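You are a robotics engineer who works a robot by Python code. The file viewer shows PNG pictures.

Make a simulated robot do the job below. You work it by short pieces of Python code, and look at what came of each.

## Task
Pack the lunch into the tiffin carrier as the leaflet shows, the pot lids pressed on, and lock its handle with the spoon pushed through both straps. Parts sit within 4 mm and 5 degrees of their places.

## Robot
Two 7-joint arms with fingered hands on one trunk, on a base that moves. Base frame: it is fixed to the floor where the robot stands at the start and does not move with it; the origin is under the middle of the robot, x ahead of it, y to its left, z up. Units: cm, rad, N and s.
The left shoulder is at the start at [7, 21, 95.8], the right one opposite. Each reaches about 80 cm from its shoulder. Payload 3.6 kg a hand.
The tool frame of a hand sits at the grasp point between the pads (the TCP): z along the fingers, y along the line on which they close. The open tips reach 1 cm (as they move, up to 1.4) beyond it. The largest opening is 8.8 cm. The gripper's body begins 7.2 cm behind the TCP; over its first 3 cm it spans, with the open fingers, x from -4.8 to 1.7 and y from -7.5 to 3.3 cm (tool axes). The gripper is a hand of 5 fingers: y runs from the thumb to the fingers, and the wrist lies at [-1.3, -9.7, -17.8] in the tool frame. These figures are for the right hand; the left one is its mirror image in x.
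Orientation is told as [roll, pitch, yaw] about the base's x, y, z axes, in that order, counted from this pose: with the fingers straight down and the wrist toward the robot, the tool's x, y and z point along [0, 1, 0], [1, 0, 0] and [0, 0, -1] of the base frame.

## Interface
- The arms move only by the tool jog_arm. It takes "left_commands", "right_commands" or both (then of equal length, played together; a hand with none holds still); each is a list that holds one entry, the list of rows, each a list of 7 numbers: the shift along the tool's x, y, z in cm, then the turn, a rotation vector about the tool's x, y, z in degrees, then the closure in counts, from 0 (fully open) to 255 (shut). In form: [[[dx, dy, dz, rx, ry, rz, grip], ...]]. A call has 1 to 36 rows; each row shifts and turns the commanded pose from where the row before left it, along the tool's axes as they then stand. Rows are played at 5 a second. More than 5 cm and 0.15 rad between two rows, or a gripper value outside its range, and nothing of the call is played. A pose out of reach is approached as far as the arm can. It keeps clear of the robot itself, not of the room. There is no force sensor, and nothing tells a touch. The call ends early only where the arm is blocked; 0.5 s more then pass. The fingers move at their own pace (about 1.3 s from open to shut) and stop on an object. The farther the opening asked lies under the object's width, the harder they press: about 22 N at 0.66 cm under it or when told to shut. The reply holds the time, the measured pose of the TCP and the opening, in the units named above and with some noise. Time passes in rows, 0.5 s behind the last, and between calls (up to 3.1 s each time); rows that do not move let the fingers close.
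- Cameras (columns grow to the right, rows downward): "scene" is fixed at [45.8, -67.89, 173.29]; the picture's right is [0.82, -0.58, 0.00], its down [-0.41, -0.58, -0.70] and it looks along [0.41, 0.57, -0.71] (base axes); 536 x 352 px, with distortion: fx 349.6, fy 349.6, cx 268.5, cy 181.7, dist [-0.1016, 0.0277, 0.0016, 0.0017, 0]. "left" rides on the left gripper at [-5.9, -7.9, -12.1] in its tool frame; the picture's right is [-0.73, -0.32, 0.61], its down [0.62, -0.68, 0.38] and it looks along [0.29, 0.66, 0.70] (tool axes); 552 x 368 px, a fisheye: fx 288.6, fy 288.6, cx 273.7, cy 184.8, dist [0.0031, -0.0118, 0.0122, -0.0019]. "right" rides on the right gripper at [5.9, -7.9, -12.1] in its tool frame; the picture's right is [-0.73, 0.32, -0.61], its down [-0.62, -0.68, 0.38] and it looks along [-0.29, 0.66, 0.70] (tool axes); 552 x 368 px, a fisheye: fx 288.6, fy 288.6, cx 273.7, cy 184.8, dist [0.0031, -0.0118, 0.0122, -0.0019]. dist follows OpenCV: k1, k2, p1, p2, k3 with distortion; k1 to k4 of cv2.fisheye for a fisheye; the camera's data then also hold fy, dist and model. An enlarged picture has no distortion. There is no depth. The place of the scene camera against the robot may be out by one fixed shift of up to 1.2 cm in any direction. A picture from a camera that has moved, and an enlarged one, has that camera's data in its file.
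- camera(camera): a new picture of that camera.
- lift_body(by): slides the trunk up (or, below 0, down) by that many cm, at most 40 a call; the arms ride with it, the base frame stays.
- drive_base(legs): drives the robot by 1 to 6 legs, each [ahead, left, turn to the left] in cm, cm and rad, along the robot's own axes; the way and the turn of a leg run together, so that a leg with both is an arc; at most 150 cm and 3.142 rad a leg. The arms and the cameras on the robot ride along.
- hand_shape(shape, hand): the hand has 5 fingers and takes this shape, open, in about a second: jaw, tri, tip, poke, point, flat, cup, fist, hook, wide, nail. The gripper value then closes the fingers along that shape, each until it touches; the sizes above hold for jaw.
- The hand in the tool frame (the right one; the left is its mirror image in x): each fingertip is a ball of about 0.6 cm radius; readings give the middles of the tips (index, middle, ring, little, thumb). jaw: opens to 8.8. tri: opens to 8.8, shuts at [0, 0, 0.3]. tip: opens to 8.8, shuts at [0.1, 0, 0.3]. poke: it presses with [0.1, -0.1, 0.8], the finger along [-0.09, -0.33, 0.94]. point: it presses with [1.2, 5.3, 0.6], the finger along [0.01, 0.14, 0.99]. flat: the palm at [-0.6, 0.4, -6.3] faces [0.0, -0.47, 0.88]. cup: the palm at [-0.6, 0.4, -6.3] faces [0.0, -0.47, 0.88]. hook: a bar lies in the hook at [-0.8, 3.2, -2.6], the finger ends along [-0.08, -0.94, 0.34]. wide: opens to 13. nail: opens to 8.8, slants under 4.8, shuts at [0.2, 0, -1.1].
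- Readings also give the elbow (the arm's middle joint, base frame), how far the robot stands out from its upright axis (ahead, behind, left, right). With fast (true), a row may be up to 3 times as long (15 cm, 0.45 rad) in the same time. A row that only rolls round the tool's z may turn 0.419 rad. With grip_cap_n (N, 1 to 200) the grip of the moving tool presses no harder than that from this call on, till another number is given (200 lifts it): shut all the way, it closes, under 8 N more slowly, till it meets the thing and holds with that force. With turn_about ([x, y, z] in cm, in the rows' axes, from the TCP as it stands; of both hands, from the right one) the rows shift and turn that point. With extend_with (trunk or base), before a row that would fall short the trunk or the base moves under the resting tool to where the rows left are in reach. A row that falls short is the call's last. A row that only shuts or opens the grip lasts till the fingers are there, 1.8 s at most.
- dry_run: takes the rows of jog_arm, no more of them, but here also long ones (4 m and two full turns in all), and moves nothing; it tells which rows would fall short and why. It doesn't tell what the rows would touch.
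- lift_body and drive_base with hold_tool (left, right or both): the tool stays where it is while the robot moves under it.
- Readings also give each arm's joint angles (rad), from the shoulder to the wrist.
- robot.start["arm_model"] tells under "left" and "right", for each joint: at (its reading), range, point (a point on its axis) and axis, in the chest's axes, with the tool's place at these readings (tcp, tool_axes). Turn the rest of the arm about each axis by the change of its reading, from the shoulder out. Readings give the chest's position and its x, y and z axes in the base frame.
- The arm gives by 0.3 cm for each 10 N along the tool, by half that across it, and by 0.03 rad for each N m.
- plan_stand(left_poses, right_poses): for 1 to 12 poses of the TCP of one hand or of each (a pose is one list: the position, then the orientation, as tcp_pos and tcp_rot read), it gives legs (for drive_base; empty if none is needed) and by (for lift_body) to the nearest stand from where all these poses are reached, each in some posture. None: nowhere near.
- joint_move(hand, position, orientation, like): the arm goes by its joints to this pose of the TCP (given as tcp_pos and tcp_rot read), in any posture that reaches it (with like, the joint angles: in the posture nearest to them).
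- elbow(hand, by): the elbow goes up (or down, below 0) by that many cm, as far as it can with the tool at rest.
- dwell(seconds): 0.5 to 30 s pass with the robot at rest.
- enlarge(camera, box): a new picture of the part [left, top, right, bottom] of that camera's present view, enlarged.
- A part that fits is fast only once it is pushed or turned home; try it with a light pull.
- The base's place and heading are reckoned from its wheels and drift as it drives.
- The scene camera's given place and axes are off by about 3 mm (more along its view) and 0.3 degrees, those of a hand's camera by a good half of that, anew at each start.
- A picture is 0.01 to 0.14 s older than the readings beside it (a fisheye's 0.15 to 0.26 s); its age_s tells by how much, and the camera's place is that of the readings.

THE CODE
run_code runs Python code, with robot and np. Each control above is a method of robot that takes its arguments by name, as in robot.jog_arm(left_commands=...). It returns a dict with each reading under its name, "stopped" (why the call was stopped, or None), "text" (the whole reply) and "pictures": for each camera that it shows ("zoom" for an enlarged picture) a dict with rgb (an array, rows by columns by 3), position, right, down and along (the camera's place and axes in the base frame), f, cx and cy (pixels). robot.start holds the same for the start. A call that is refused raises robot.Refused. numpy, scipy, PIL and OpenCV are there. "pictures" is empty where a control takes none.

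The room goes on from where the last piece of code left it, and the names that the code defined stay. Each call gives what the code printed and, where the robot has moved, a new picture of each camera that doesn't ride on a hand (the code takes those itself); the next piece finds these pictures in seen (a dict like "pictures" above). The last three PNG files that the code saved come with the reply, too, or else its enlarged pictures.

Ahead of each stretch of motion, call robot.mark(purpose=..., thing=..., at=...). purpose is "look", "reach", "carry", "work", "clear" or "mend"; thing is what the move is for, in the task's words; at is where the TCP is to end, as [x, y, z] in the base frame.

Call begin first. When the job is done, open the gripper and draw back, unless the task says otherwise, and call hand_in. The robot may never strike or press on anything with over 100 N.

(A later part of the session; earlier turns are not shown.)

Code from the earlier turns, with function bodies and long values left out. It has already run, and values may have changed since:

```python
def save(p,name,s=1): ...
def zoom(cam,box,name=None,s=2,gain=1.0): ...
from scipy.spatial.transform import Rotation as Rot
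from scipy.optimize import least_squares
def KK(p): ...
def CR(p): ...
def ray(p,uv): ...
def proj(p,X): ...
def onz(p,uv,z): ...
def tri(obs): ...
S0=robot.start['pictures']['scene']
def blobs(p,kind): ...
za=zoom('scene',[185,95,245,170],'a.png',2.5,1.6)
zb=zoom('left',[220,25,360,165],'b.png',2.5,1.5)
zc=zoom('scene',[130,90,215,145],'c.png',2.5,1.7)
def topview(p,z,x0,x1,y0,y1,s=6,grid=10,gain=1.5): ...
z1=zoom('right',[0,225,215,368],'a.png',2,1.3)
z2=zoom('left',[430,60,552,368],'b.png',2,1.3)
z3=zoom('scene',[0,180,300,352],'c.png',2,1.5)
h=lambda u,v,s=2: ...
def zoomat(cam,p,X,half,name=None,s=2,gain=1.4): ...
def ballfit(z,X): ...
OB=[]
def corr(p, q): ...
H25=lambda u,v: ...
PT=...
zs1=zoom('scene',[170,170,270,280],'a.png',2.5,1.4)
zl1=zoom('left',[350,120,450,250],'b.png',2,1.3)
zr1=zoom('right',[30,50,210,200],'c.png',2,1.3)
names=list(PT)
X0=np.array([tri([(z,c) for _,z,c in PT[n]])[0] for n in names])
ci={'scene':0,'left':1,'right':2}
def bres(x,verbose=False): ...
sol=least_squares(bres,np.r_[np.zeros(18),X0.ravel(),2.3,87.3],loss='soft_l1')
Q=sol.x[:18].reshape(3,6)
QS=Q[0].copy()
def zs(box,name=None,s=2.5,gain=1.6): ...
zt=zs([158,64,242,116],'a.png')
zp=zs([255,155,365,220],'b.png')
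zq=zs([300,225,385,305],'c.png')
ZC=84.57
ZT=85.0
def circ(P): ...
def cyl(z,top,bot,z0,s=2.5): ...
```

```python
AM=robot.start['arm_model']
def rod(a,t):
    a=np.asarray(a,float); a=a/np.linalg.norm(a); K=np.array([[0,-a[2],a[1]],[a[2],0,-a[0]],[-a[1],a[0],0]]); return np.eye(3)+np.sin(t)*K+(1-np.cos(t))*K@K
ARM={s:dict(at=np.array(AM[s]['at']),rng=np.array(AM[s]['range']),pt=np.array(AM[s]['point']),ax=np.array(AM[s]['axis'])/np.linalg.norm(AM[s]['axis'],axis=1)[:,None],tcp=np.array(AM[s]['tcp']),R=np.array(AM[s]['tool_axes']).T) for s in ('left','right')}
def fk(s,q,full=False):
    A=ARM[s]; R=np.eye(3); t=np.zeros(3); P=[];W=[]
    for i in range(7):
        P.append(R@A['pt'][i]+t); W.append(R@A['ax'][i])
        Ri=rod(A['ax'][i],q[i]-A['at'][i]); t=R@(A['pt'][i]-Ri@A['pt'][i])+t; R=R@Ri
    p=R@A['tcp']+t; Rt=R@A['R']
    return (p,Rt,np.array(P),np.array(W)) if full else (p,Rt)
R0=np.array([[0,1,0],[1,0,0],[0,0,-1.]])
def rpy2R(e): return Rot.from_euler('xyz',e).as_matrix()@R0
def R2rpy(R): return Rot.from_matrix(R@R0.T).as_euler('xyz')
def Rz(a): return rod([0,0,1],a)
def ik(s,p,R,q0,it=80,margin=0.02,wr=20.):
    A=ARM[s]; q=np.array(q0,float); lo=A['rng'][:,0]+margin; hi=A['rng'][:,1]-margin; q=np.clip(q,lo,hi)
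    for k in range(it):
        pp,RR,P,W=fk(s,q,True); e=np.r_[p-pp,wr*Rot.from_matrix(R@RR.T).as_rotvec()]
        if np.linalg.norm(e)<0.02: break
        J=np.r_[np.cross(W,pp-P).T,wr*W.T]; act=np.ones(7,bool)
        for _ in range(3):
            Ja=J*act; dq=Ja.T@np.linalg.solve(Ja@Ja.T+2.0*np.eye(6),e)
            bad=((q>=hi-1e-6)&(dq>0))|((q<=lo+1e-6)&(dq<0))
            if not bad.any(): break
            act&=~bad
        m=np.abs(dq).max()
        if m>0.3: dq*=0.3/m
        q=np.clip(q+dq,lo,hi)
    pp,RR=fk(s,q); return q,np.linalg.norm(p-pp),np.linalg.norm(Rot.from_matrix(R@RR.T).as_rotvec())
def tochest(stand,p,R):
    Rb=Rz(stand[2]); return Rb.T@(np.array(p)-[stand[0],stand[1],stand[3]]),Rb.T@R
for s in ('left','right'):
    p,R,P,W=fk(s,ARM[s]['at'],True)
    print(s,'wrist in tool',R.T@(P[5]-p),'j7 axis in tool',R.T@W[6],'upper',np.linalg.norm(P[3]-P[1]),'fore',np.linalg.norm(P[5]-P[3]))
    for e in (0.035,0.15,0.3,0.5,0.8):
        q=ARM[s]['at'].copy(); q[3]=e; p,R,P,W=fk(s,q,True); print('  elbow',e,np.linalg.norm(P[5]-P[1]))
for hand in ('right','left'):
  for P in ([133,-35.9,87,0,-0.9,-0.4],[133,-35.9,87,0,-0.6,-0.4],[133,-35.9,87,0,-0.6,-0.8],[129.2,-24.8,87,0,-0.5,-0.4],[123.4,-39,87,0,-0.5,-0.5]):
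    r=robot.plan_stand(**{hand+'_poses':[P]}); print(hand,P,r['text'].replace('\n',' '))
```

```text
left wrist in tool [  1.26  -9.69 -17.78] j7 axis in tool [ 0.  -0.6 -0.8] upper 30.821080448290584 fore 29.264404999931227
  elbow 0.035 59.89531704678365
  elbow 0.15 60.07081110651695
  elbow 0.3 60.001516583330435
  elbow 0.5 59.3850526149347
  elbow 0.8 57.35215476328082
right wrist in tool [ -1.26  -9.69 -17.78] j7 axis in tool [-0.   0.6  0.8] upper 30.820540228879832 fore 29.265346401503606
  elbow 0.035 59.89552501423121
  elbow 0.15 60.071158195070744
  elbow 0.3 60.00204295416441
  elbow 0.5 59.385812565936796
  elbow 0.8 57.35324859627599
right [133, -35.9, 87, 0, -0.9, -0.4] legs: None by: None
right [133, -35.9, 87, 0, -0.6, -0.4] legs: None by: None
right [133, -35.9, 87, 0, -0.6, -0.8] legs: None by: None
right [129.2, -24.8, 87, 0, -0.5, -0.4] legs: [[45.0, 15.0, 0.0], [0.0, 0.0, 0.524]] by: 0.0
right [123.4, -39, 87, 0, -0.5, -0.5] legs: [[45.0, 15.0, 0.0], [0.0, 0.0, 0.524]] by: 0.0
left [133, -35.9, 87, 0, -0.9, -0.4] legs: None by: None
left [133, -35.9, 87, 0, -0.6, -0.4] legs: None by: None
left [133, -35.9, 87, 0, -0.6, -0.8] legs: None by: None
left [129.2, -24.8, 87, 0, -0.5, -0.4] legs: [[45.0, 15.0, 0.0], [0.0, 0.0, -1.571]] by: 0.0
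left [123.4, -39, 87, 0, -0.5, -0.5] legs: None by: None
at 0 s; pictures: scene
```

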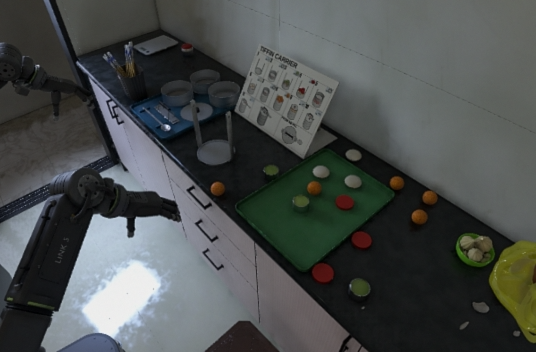

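```python
c1=corr(z1,Q[2]); c2=corr(z2,Q[1]); c3=corr(z3,QS); cs1=corr(zs1,QS); cr1=corr(zr1,Q[2]); cl1=corr(zl1,Q[1])
print('T1',tri([(cs1,H25(958,765)),(cr1,h(935,890)),(c2,h(598,148))]))
print('T2',tri([(cr1,h(847,985)),(c2,h(600,208))]))
print('door bottom',tri([(c3,h(935,527)),(c2,h(604,265))]))
print('plate corner',tri([(cs1,H25(597,252)),(cr1,h(534,479)),(cl1,h(520,203))]))
for n,q in [('far foot',(808,100)),('far foot2',(822,76)),('far foot3',(846,72)),('near foot',(660,334)),('near foot2',(631,378)),('near3',(636,405))]: print(n,onz(c1,h(*q),0.3))
for n,q in [('far foot',(654,324)),('far foot2',(630,308)),('near foot',(853,444)),('near foot2',(898,471)),('near3',(937,472))]: print('L',n,onz(c2,h(*q),0.3))
print('crossbar',tri([(c1,h(826,106)),(c2,h(674,308))]),tri([(c1,h(684,338)),(c2,h(883,421))]))
print('top corner',onz(c1,h(931,68),48.1),onz(c2,h(719,180),48.1),onz(c3,h(866,519),48.1),onz(c1,h(753,435),48.1))
za_=zoom('right',[0,280,120,368],'a.png',2,1.3); zb_=zoom('left',[470,270,552,368],'b.png',2,1.3); zc_=zoom('scene',[40,300,170,352],'c.png',2,1.3)
```

```text
T1 (array([ 80.13, -10.22,  60.25]), array([0.06, 0.13, 0.11]))
T2 (array([ 80.42, -10.22,  39.83]), array([0.11, 0.11]))
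door bottom (array([ 80.13, -10.49,  10.39]), array([0.1, 0.1]))
plate corner (array([76.58, 14.72, 75.1 ]), array([0.35, 0.48, 0.26]))
far foot [65.39 -9.39  0.3 ]
far foot2 [69.9  -8.49  0.3 ]
far foot3 [ 72.58 -11.35   0.3 ]
near foot [ 30.82 -14.94   0.3 ]
near foot2 [ 25.83 -15.61   0.3 ]
near3 [ 23.65 -18.39   0.3 ]
L far foot [64.88 -9.43  0.3 ]
L far foot2 [70.85 -8.86  0.3 ]
L near foot [ 30.84 -14.58   0.3 ]
L near foot2 [ 25.35 -15.43   0.3 ]
L near3 [ 23.5 -19.    0.3]
crossbar (array([ 64.01, -12.26,   9.91]), array([0.23, 0.23])) (array([ 32.56, -17.17,  11.07]), array([0.17, 0.17]))
top corner [ 66.86 -18.26  48.1 ] [ 68.86 -20.37  48.1 ] [ 66.51 -18.91  48.1 ] [ 31.94 -24.66  48.1 ]
at 0 s; pictures: a.png, b.png, c.png
```

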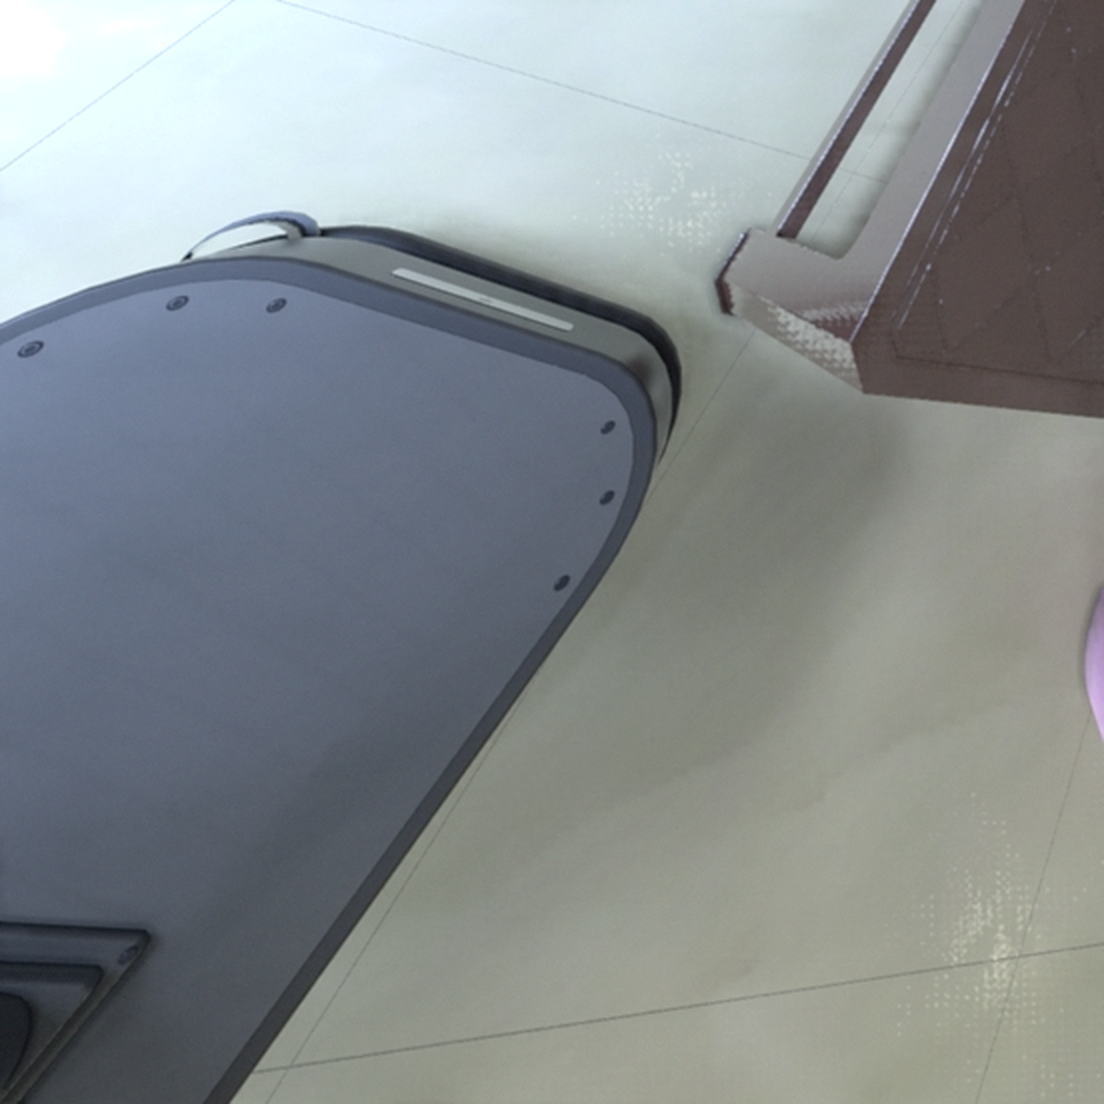

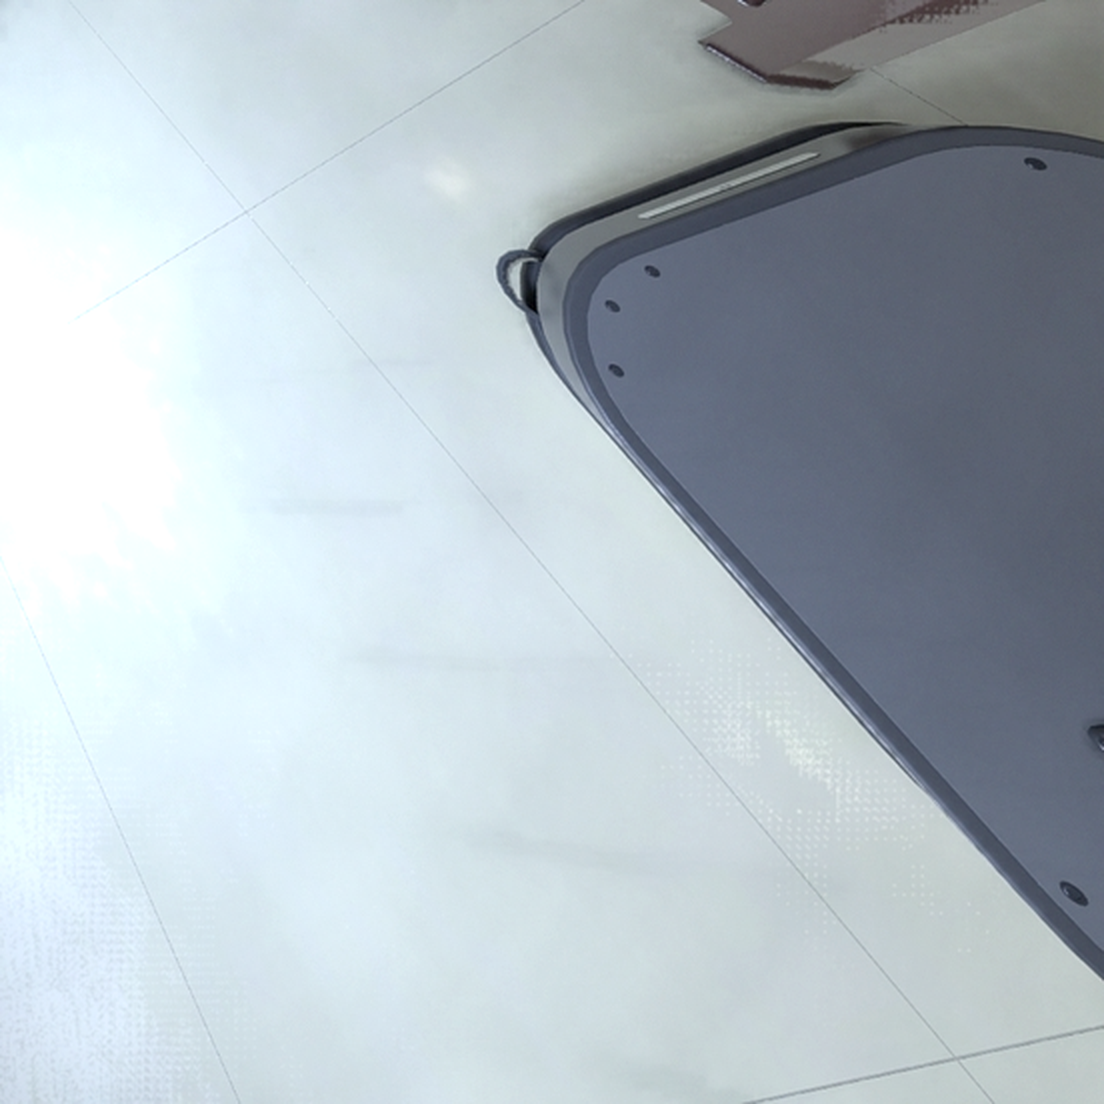

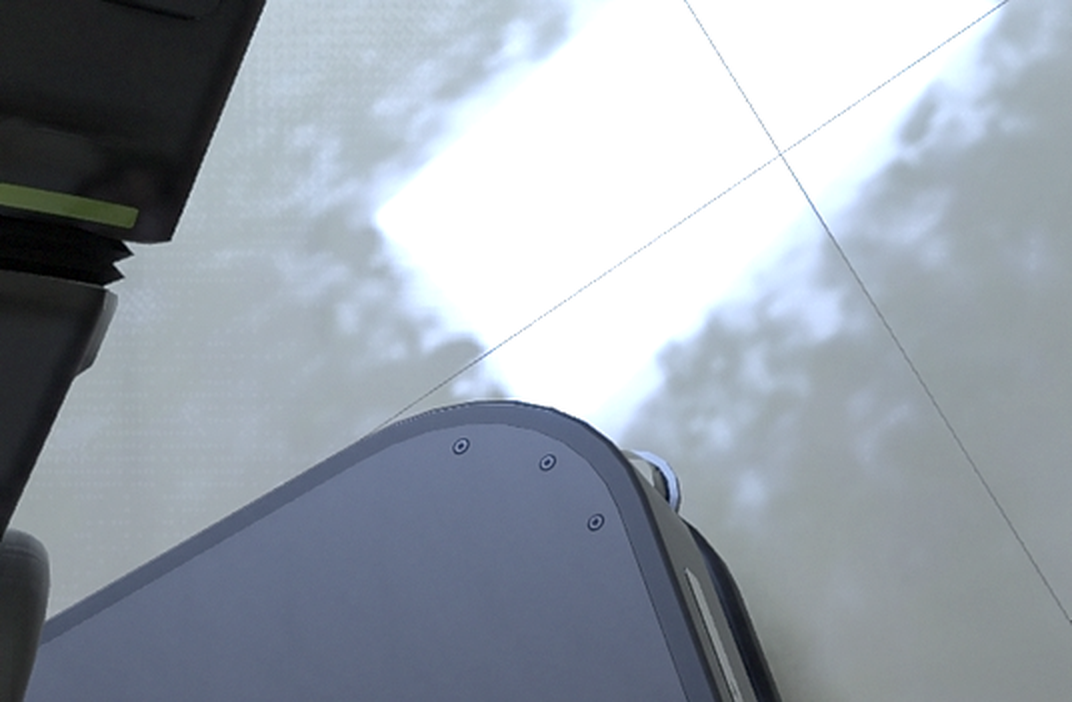

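```python
half=[(23.2,0),(23.2,10),(22.3,14.5),(20.3,17.6),(16.5,20.8),(10,22.8),(3,23.4),(-10,22.8),(-19,21.5),(-24,17),(-26.7,9),(-26.7,0)]
BP=np.array(half+[(x,-y) for x,y in half]+[(23,17),(22,19.5),(19,21.3),(-26,-17),(-24,-20)])
def clear(x,y,a):
    P=BP@Rz(a)[:2,:2].T+[x,y]
    door=((80.15-0.108*(P[:,1]+10.3))-P[:,0]).min()*0.994
    st=(P[:,1]-(-15.4+0.15*(P[:,0]-25.5)))*0.989
    return door,st.min()
from scipy.optimize import fsolve
B3=np.array([133,-35.9])
for a in [0.11,0.15,0.2,0.3,0.4,0.5,0.6,0.7,0.8,0.9,1.0,-1.2,-1.3,-1.46,-1.6,-1.7]:
    xy=fsolve(lambda v:np.array(clear(v[0],v[1],a))-1.2,[50,15])
    sh=xy+Rz(a)[:2,:2]@[6.79,-21.06 if a>-0.5 else 21.0]
    print(a,xy,sh,np.linalg.norm(sh-B3).round(1))
```

```text
0.11 [52.99 13.7 ] [62.05 -6.49] 76.8
0.15 [52.63 13.54] [62.49 -6.27] 76.5
0.2 [52.22 13.36] [63.06 -5.93] 76.1
0.3 [51.48 14.1 ] [64.19 -4.02] 75.8
0.4 [50.49 15.39] [64.94 -1.36] 76.3
0.5 [49.72 16.78] [65.77  1.56] 77.0
0.6 [49.21 18.15] [66.71  4.6 ] 77.7
0.7 [48.93 19.26] [67.69  7.53] 78.4
0.8 [48.64 20.08] [68.48 10.28] 79.3
0.9 [48.66 20.63] [69.38 12.86] 80.2
1.0 [48.87 20.9 ] [70.26 15.23] 80.9
-1.2 [50.57 14.8 ] [72.61 16.08] 79.7
-1.3 [52.02 14.31] [74.07 13.38] 76.8
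-1.46 [52.79 13.8 ] [74.42  9.38] 74.0
-1.6 [52.04 15.73] [72.83  8.33] 74.7
-1.7 [50.53 16.65] [70.48  7.21] 75.9
at 0 s; pictures: none, as the robot has not moved
```

```python
zo=zoom('left',[0,0,170,170],'a.png',1.5,1.3)
zh=zs([85,165,190,245],'b.png',2.5,2.2)
zh2=zs([0,35,100,125],'c.png',2.5,2.2)
for q in [(0,0),(276,0),(0,276),(0,551)]:
    d=ray(zo,q); t=(128-zo['position'][0])/d[0]; print(q,d,zo['position']+t*d)
```

```text
(0, 0) [0.88 0.16 0.45] [128.    39.98 175.28]
(276, 0) [ 0.95 -0.1   0.3 ] [128.    15.02 158.71]
(0, 276) [0.8  0.45 0.39] [128.    72.92 173.66]
(0, 551) [0.59 0.77 0.26] [128.   139.46 170.4 ]
at 0 s; pictures: a.png, b.png, c.png
```

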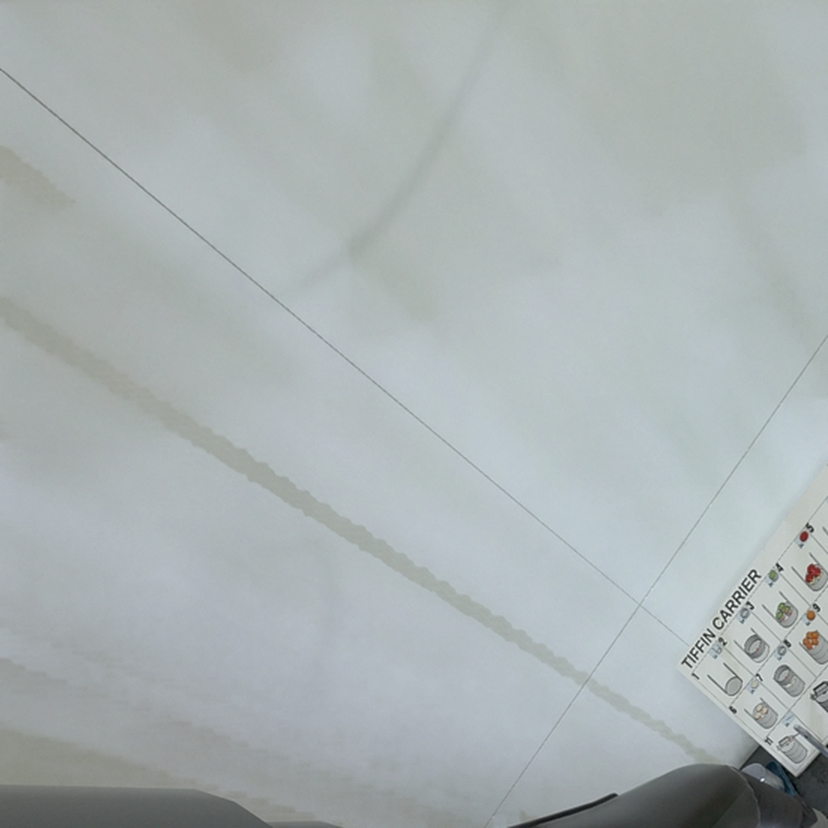

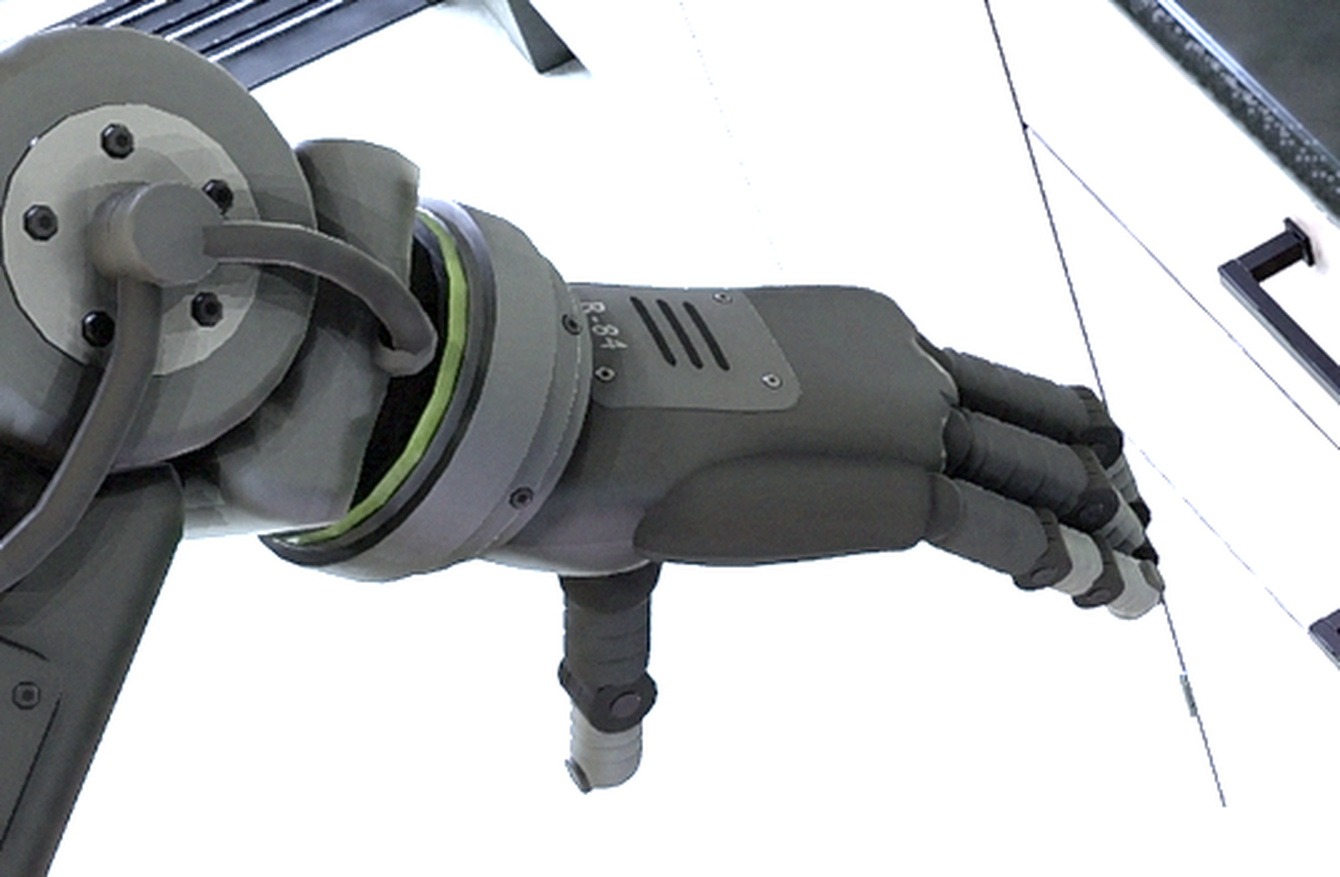

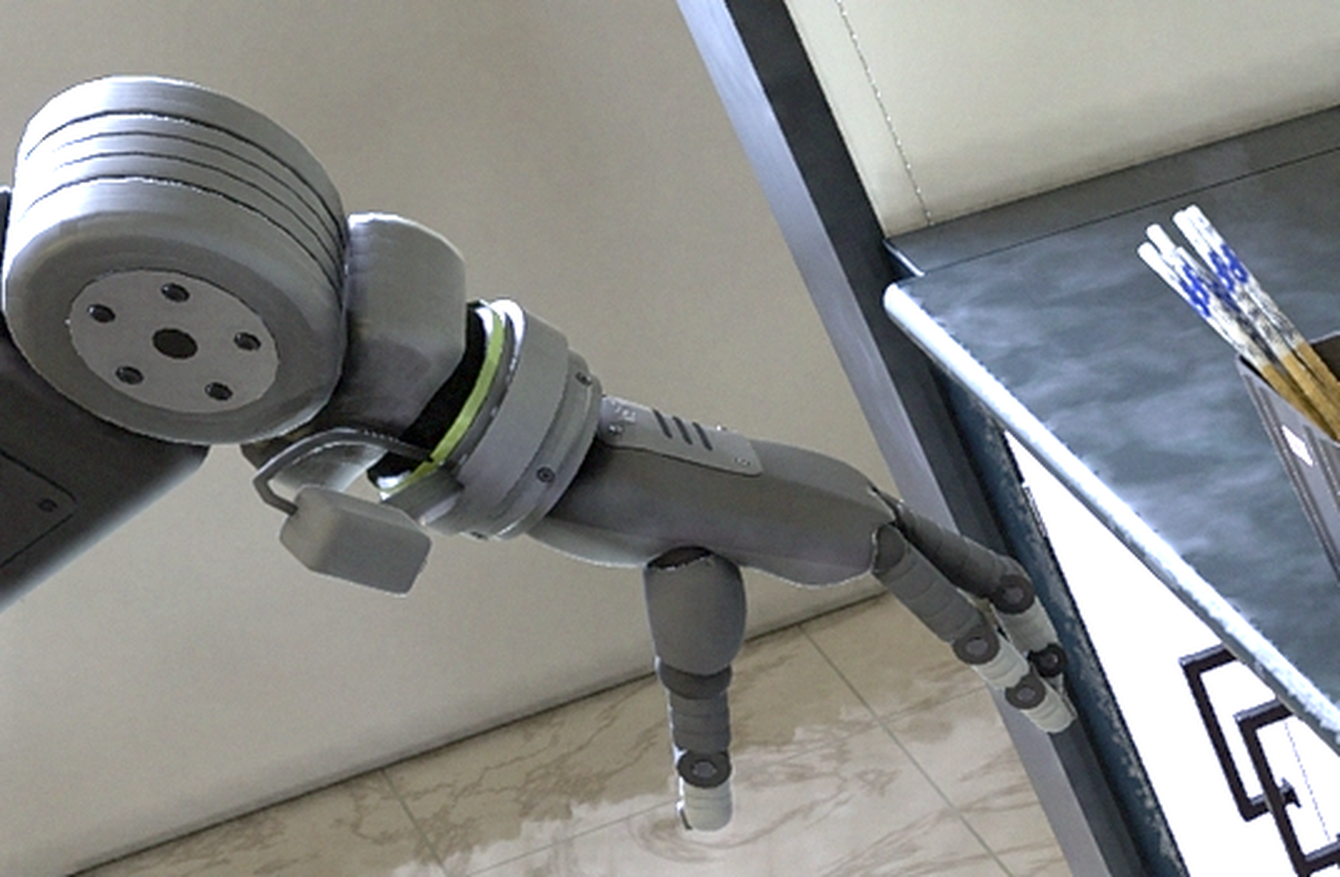

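```python
def Vm(t): return np.eye(2) if abs(t)<1e-6 else np.array([[np.sin(t),-(1-np.cos(t))],[1-np.cos(t),np.sin(t)]])/t
def leg(a,b):
    t=b[2]-a[2]; v=np.linalg.solve(Vm(t),Rz(a[2])[:2,:2].T@(np.array(b[:2])-a[:2])); return [float(v[0]),float(v[1]),float(t)]
A_=np.array([6,12.5,0.]); B_=np.array([49.0,15.5,0.2])
L1=leg(np.zeros(3),A_); L2=leg(A_,B_); print(L1,L2)
for f in np.linspace(0,1,9):
    p=A_[:2]+Vm(L2[2]*f)@np.array(L2[:2])*f; print(p,np.array(clear(p[0],p[1],0.2*f)))
robot.mark(purpose='reach',thing='tiffin carrier and its parts on the counter',at=[89.3,54.2,118.4])
r=robot.drive_base(legs=[L1,L2]); print(r['text']); LAST=r
```

```text
[6.0, 12.5, 0.0] [43.156571020014724, -1.3100066730222295, 0.2]
[ 6.  12.5] [46.57  6.45]
[11.4 12.4] [41.59  5.73]
[16.79 12.44] [36.6   5.15]
[22.19 12.62] [31.62  4.64]
[27.58 12.92] [26.5   4.18]
[32.95 13.37] [21.01  3.88]
[38.32 13.94] [15.38  3.72]
[43.67 14.66] [9.77 3.71]
[49.  15.5] [4.17 3.79]
clock: 3.9
left_tcp_pos: [88.22, 54.54, 118.5]
left_tcp_rot: [-0.002, 0.001, 0.202]
left_grip_width: 8.77
left_shape: jaw
left_fingertips: [[-0.48, 4.94, 0.26], [0.88, 5.04, 0.23], [2.26, 5.05, 0.01], [3.66, 4.72, -1.61], [0.0, -5.03, 0.12]]
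left_joint angles: [-0.134, 2.525, 0.613, 1.274, 2.295, -1.414, 0.288]
left_elbow: [53.32, 54.82, 121.35]
right_tcp_pos: [101.29, 11.28, 112.31]
right_tcp_rot: [0.0, -0.001, 0.198]
right_grip_width: 8.74
right_shape: jaw
right_fingertips: [[0.49, 4.93, 0.24], [-0.87, 4.98, 0.3], [-2.26, 5.02, -0.03], [-3.54, 4.81, -1.62], [-0.04, -4.97, 0.1]]
right_joint angles: [2.641, 0.545, -2.021, 1.438, 1.96, -1.414, 0.782]
right_elbow: [76.21, -13.99, 119.78]
trunk travel left (down, up): [-49.4, 44.6]
robot x, y, heading: [48.18, 16.09, 0.2]
stands out: [57.6, 26.7, 44.9, 42.4]
chest position: [48.26, 15.73, 95.8]
chest axes: [[0.98, 0.1992, -0.0008], [-0.1992, 0.98, -0.0002], [0.0007, 0.0003, 1.0]]
at 4 s; pictures: scene
```

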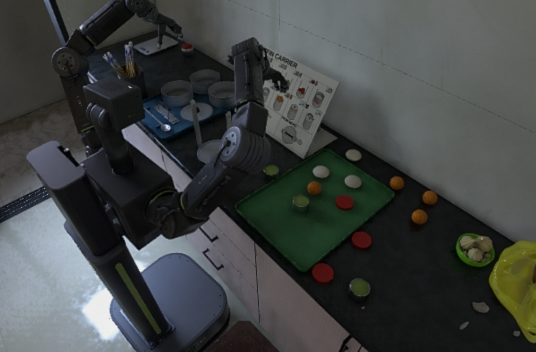

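```python
zb1=zs([100,240,290,352],'a.png',2.5,1.6)
pl1=robot.camera(camera='left')['pictures']['left']; pr1=robot.camera(camera='right')['pictures']['right']
def G(p,g=1.4): return np.clip((p['rgb']/255.)**0.8*g*255,0,255)
save(G(pl1),'b.png',2); save(G(pr1),'c.png',2)
for X in [(19.87,10.38),(18.63,14.99),(18.78,-14.9)]:
    w=np.r_[Rz(0.2)[:2,:2]@X+[48.22,15.85],24]; print(w,(proj(zb1,w)+0.5)*2.5-0.5)
```

```text
[65.63 29.97 24.  ] [643.15 185.43]
[63.5  34.24 24.  ] [590.23 158.22]
[69.59  4.98 24.  ] [864.15 424.27]
at 4 s; pictures: a.png, b.png, c.png
```

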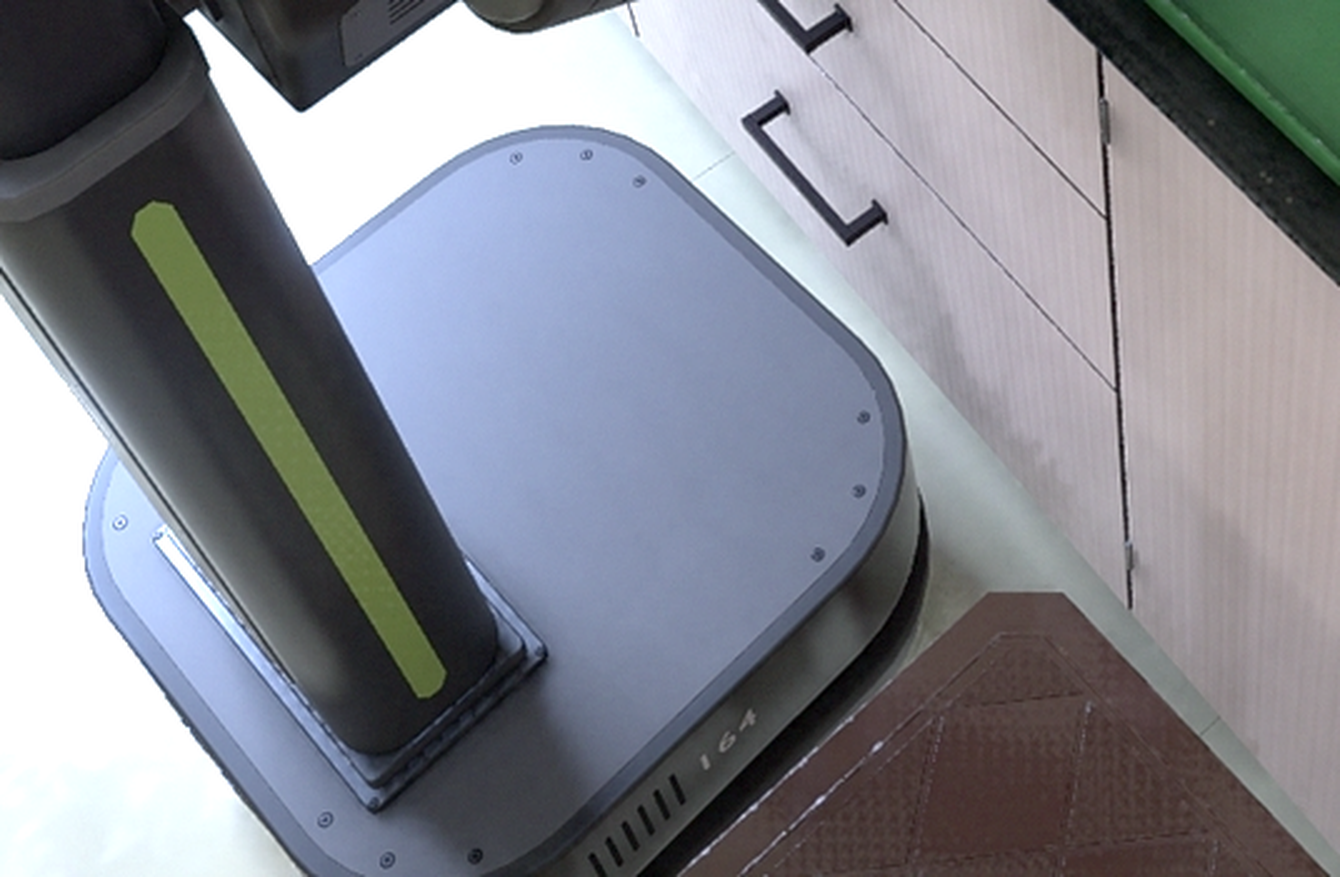

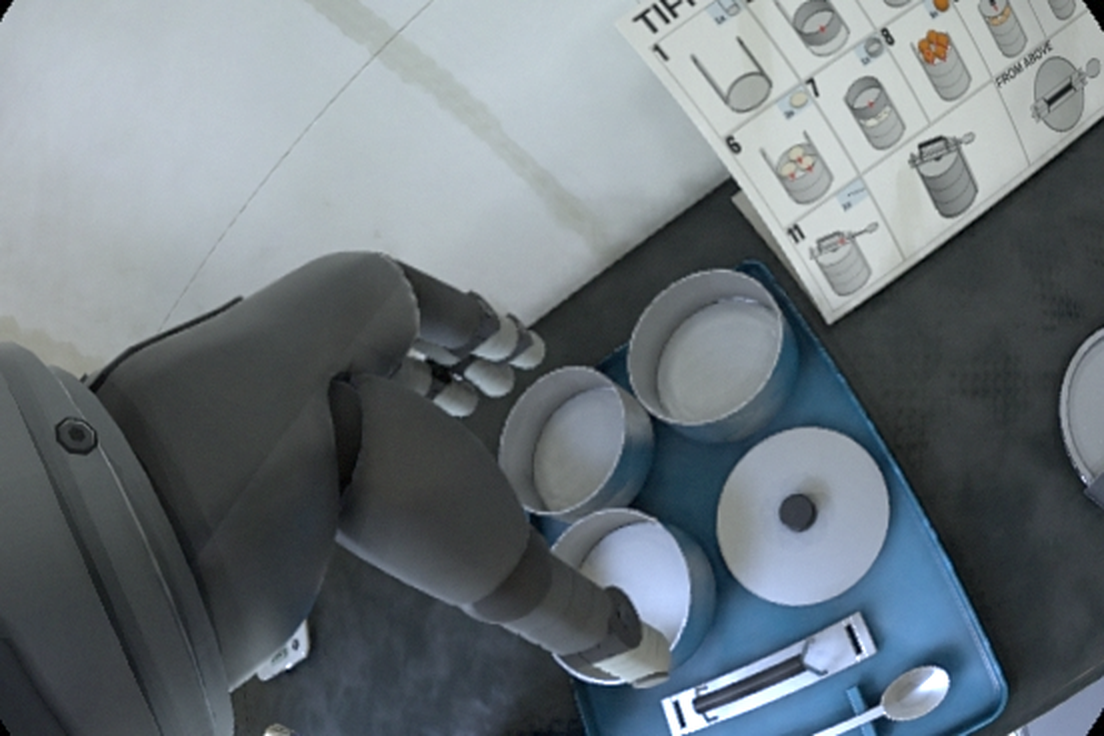

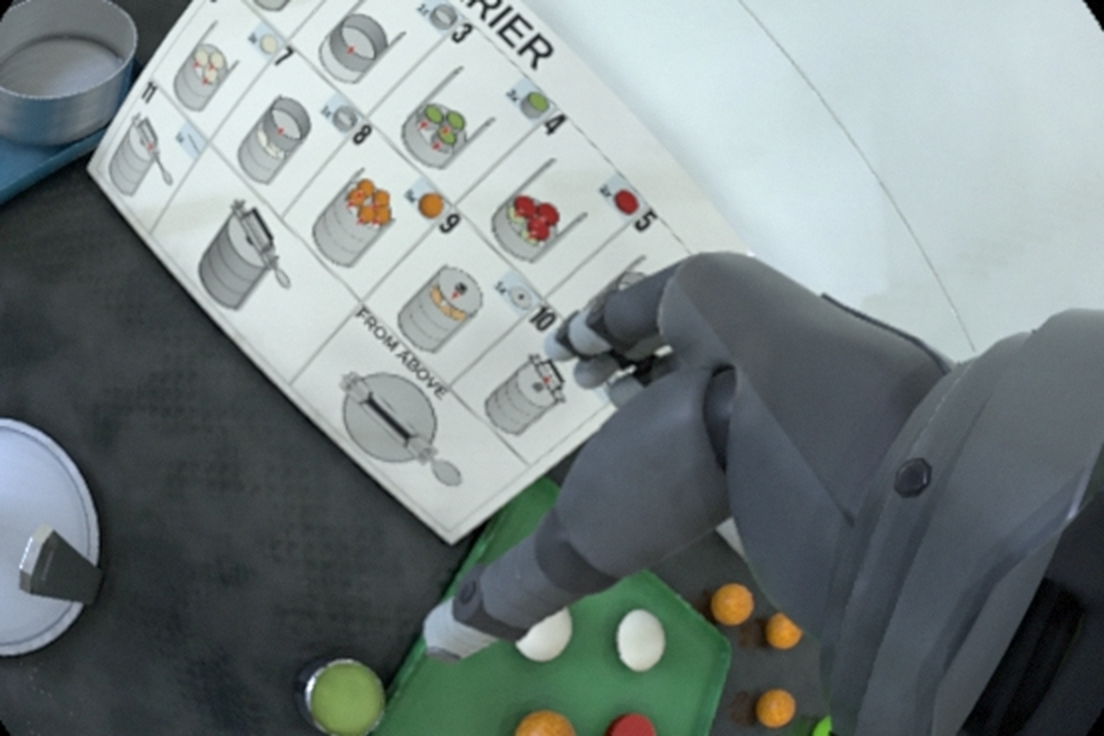

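```python
obs=[(639,181),(586,155),(863,417),(516,158),(859,491),(818,554)]
W_=np.array([onz(zb1,H25(*q),24) for q in obs]); print(W_)
loc=np.array([(19.87,10.38),(18.63,14.99),(18.78,-14.9)])
o=least_squares(lambda x:(loc@Rz(x[2])[:2,:2].T+x[:2]-W_[:3,:2]).ravel(),[48,16,0.2]); TB=o.x; print(TB,o.x[2],o.fun)
for zz in (4,8):
    P=np.array([onz(zb1,H25(*q),zz) for q in [(920,500),(929,550),(922,610),(895,668)]]); print(zz,(P[:,:2]-TB[:2])@Rz(TB[2])[:2,:2])
P=np.array([onz(zb1,H25(*q),22.5) for q in [(905,440),(880,545),(800,628),(640,770),(520,875),(84,530),(130,645),(290,860),(700,200),(850,330)]]); print((P[:,:2]-TB[:2])@Rz(TB[2])[:2,:2])
zf=zoom('right',[160,170,250,260],'a.png',2,1.2)
zh1=zoom('left',[320,290,490,368],'b.png',2.5,1.0)
zl3=zoom('right',[180,20,300,140],'c.png',2,1.2)
```

```text
[[65.55 30.48 24.  ]
 [63.36 34.67 24.  ]
 [69.78  5.47 24.  ]
 [59.12 37.37 24.  ]
 [67.04  1.17 24.  ]
 [62.85 -0.96 24.  ]]
[48.29 16.13  0.21] 0.21101699219292144 [-0.   -0.04  0.    0.02 -0.    0.02]
4 [[ 22.53 -13.86]
 [ 20.43 -17.1 ]
 [ 17.14 -19.93]
 [ 13.11 -21.54]]
8 [[ 21.52 -15.47]
 [ 19.47 -18.64]
 [ 16.26 -21.4 ]
 [ 12.32 -22.96]]
[[ 19.98 -17.53]
 [ 14.07 -21.63]
 [  7.09 -21.9 ]
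 [ -5.04 -21.32]
 [-13.47 -20.84]
 [-20.25  17.1 ]
 [-22.06   8.17]
 [-22.17 -10.2 ]
 [ 22.29   6.86]
 [ 22.81  -8.8 ]]
at 4 s; pictures: a.png, b.png, c.png
```

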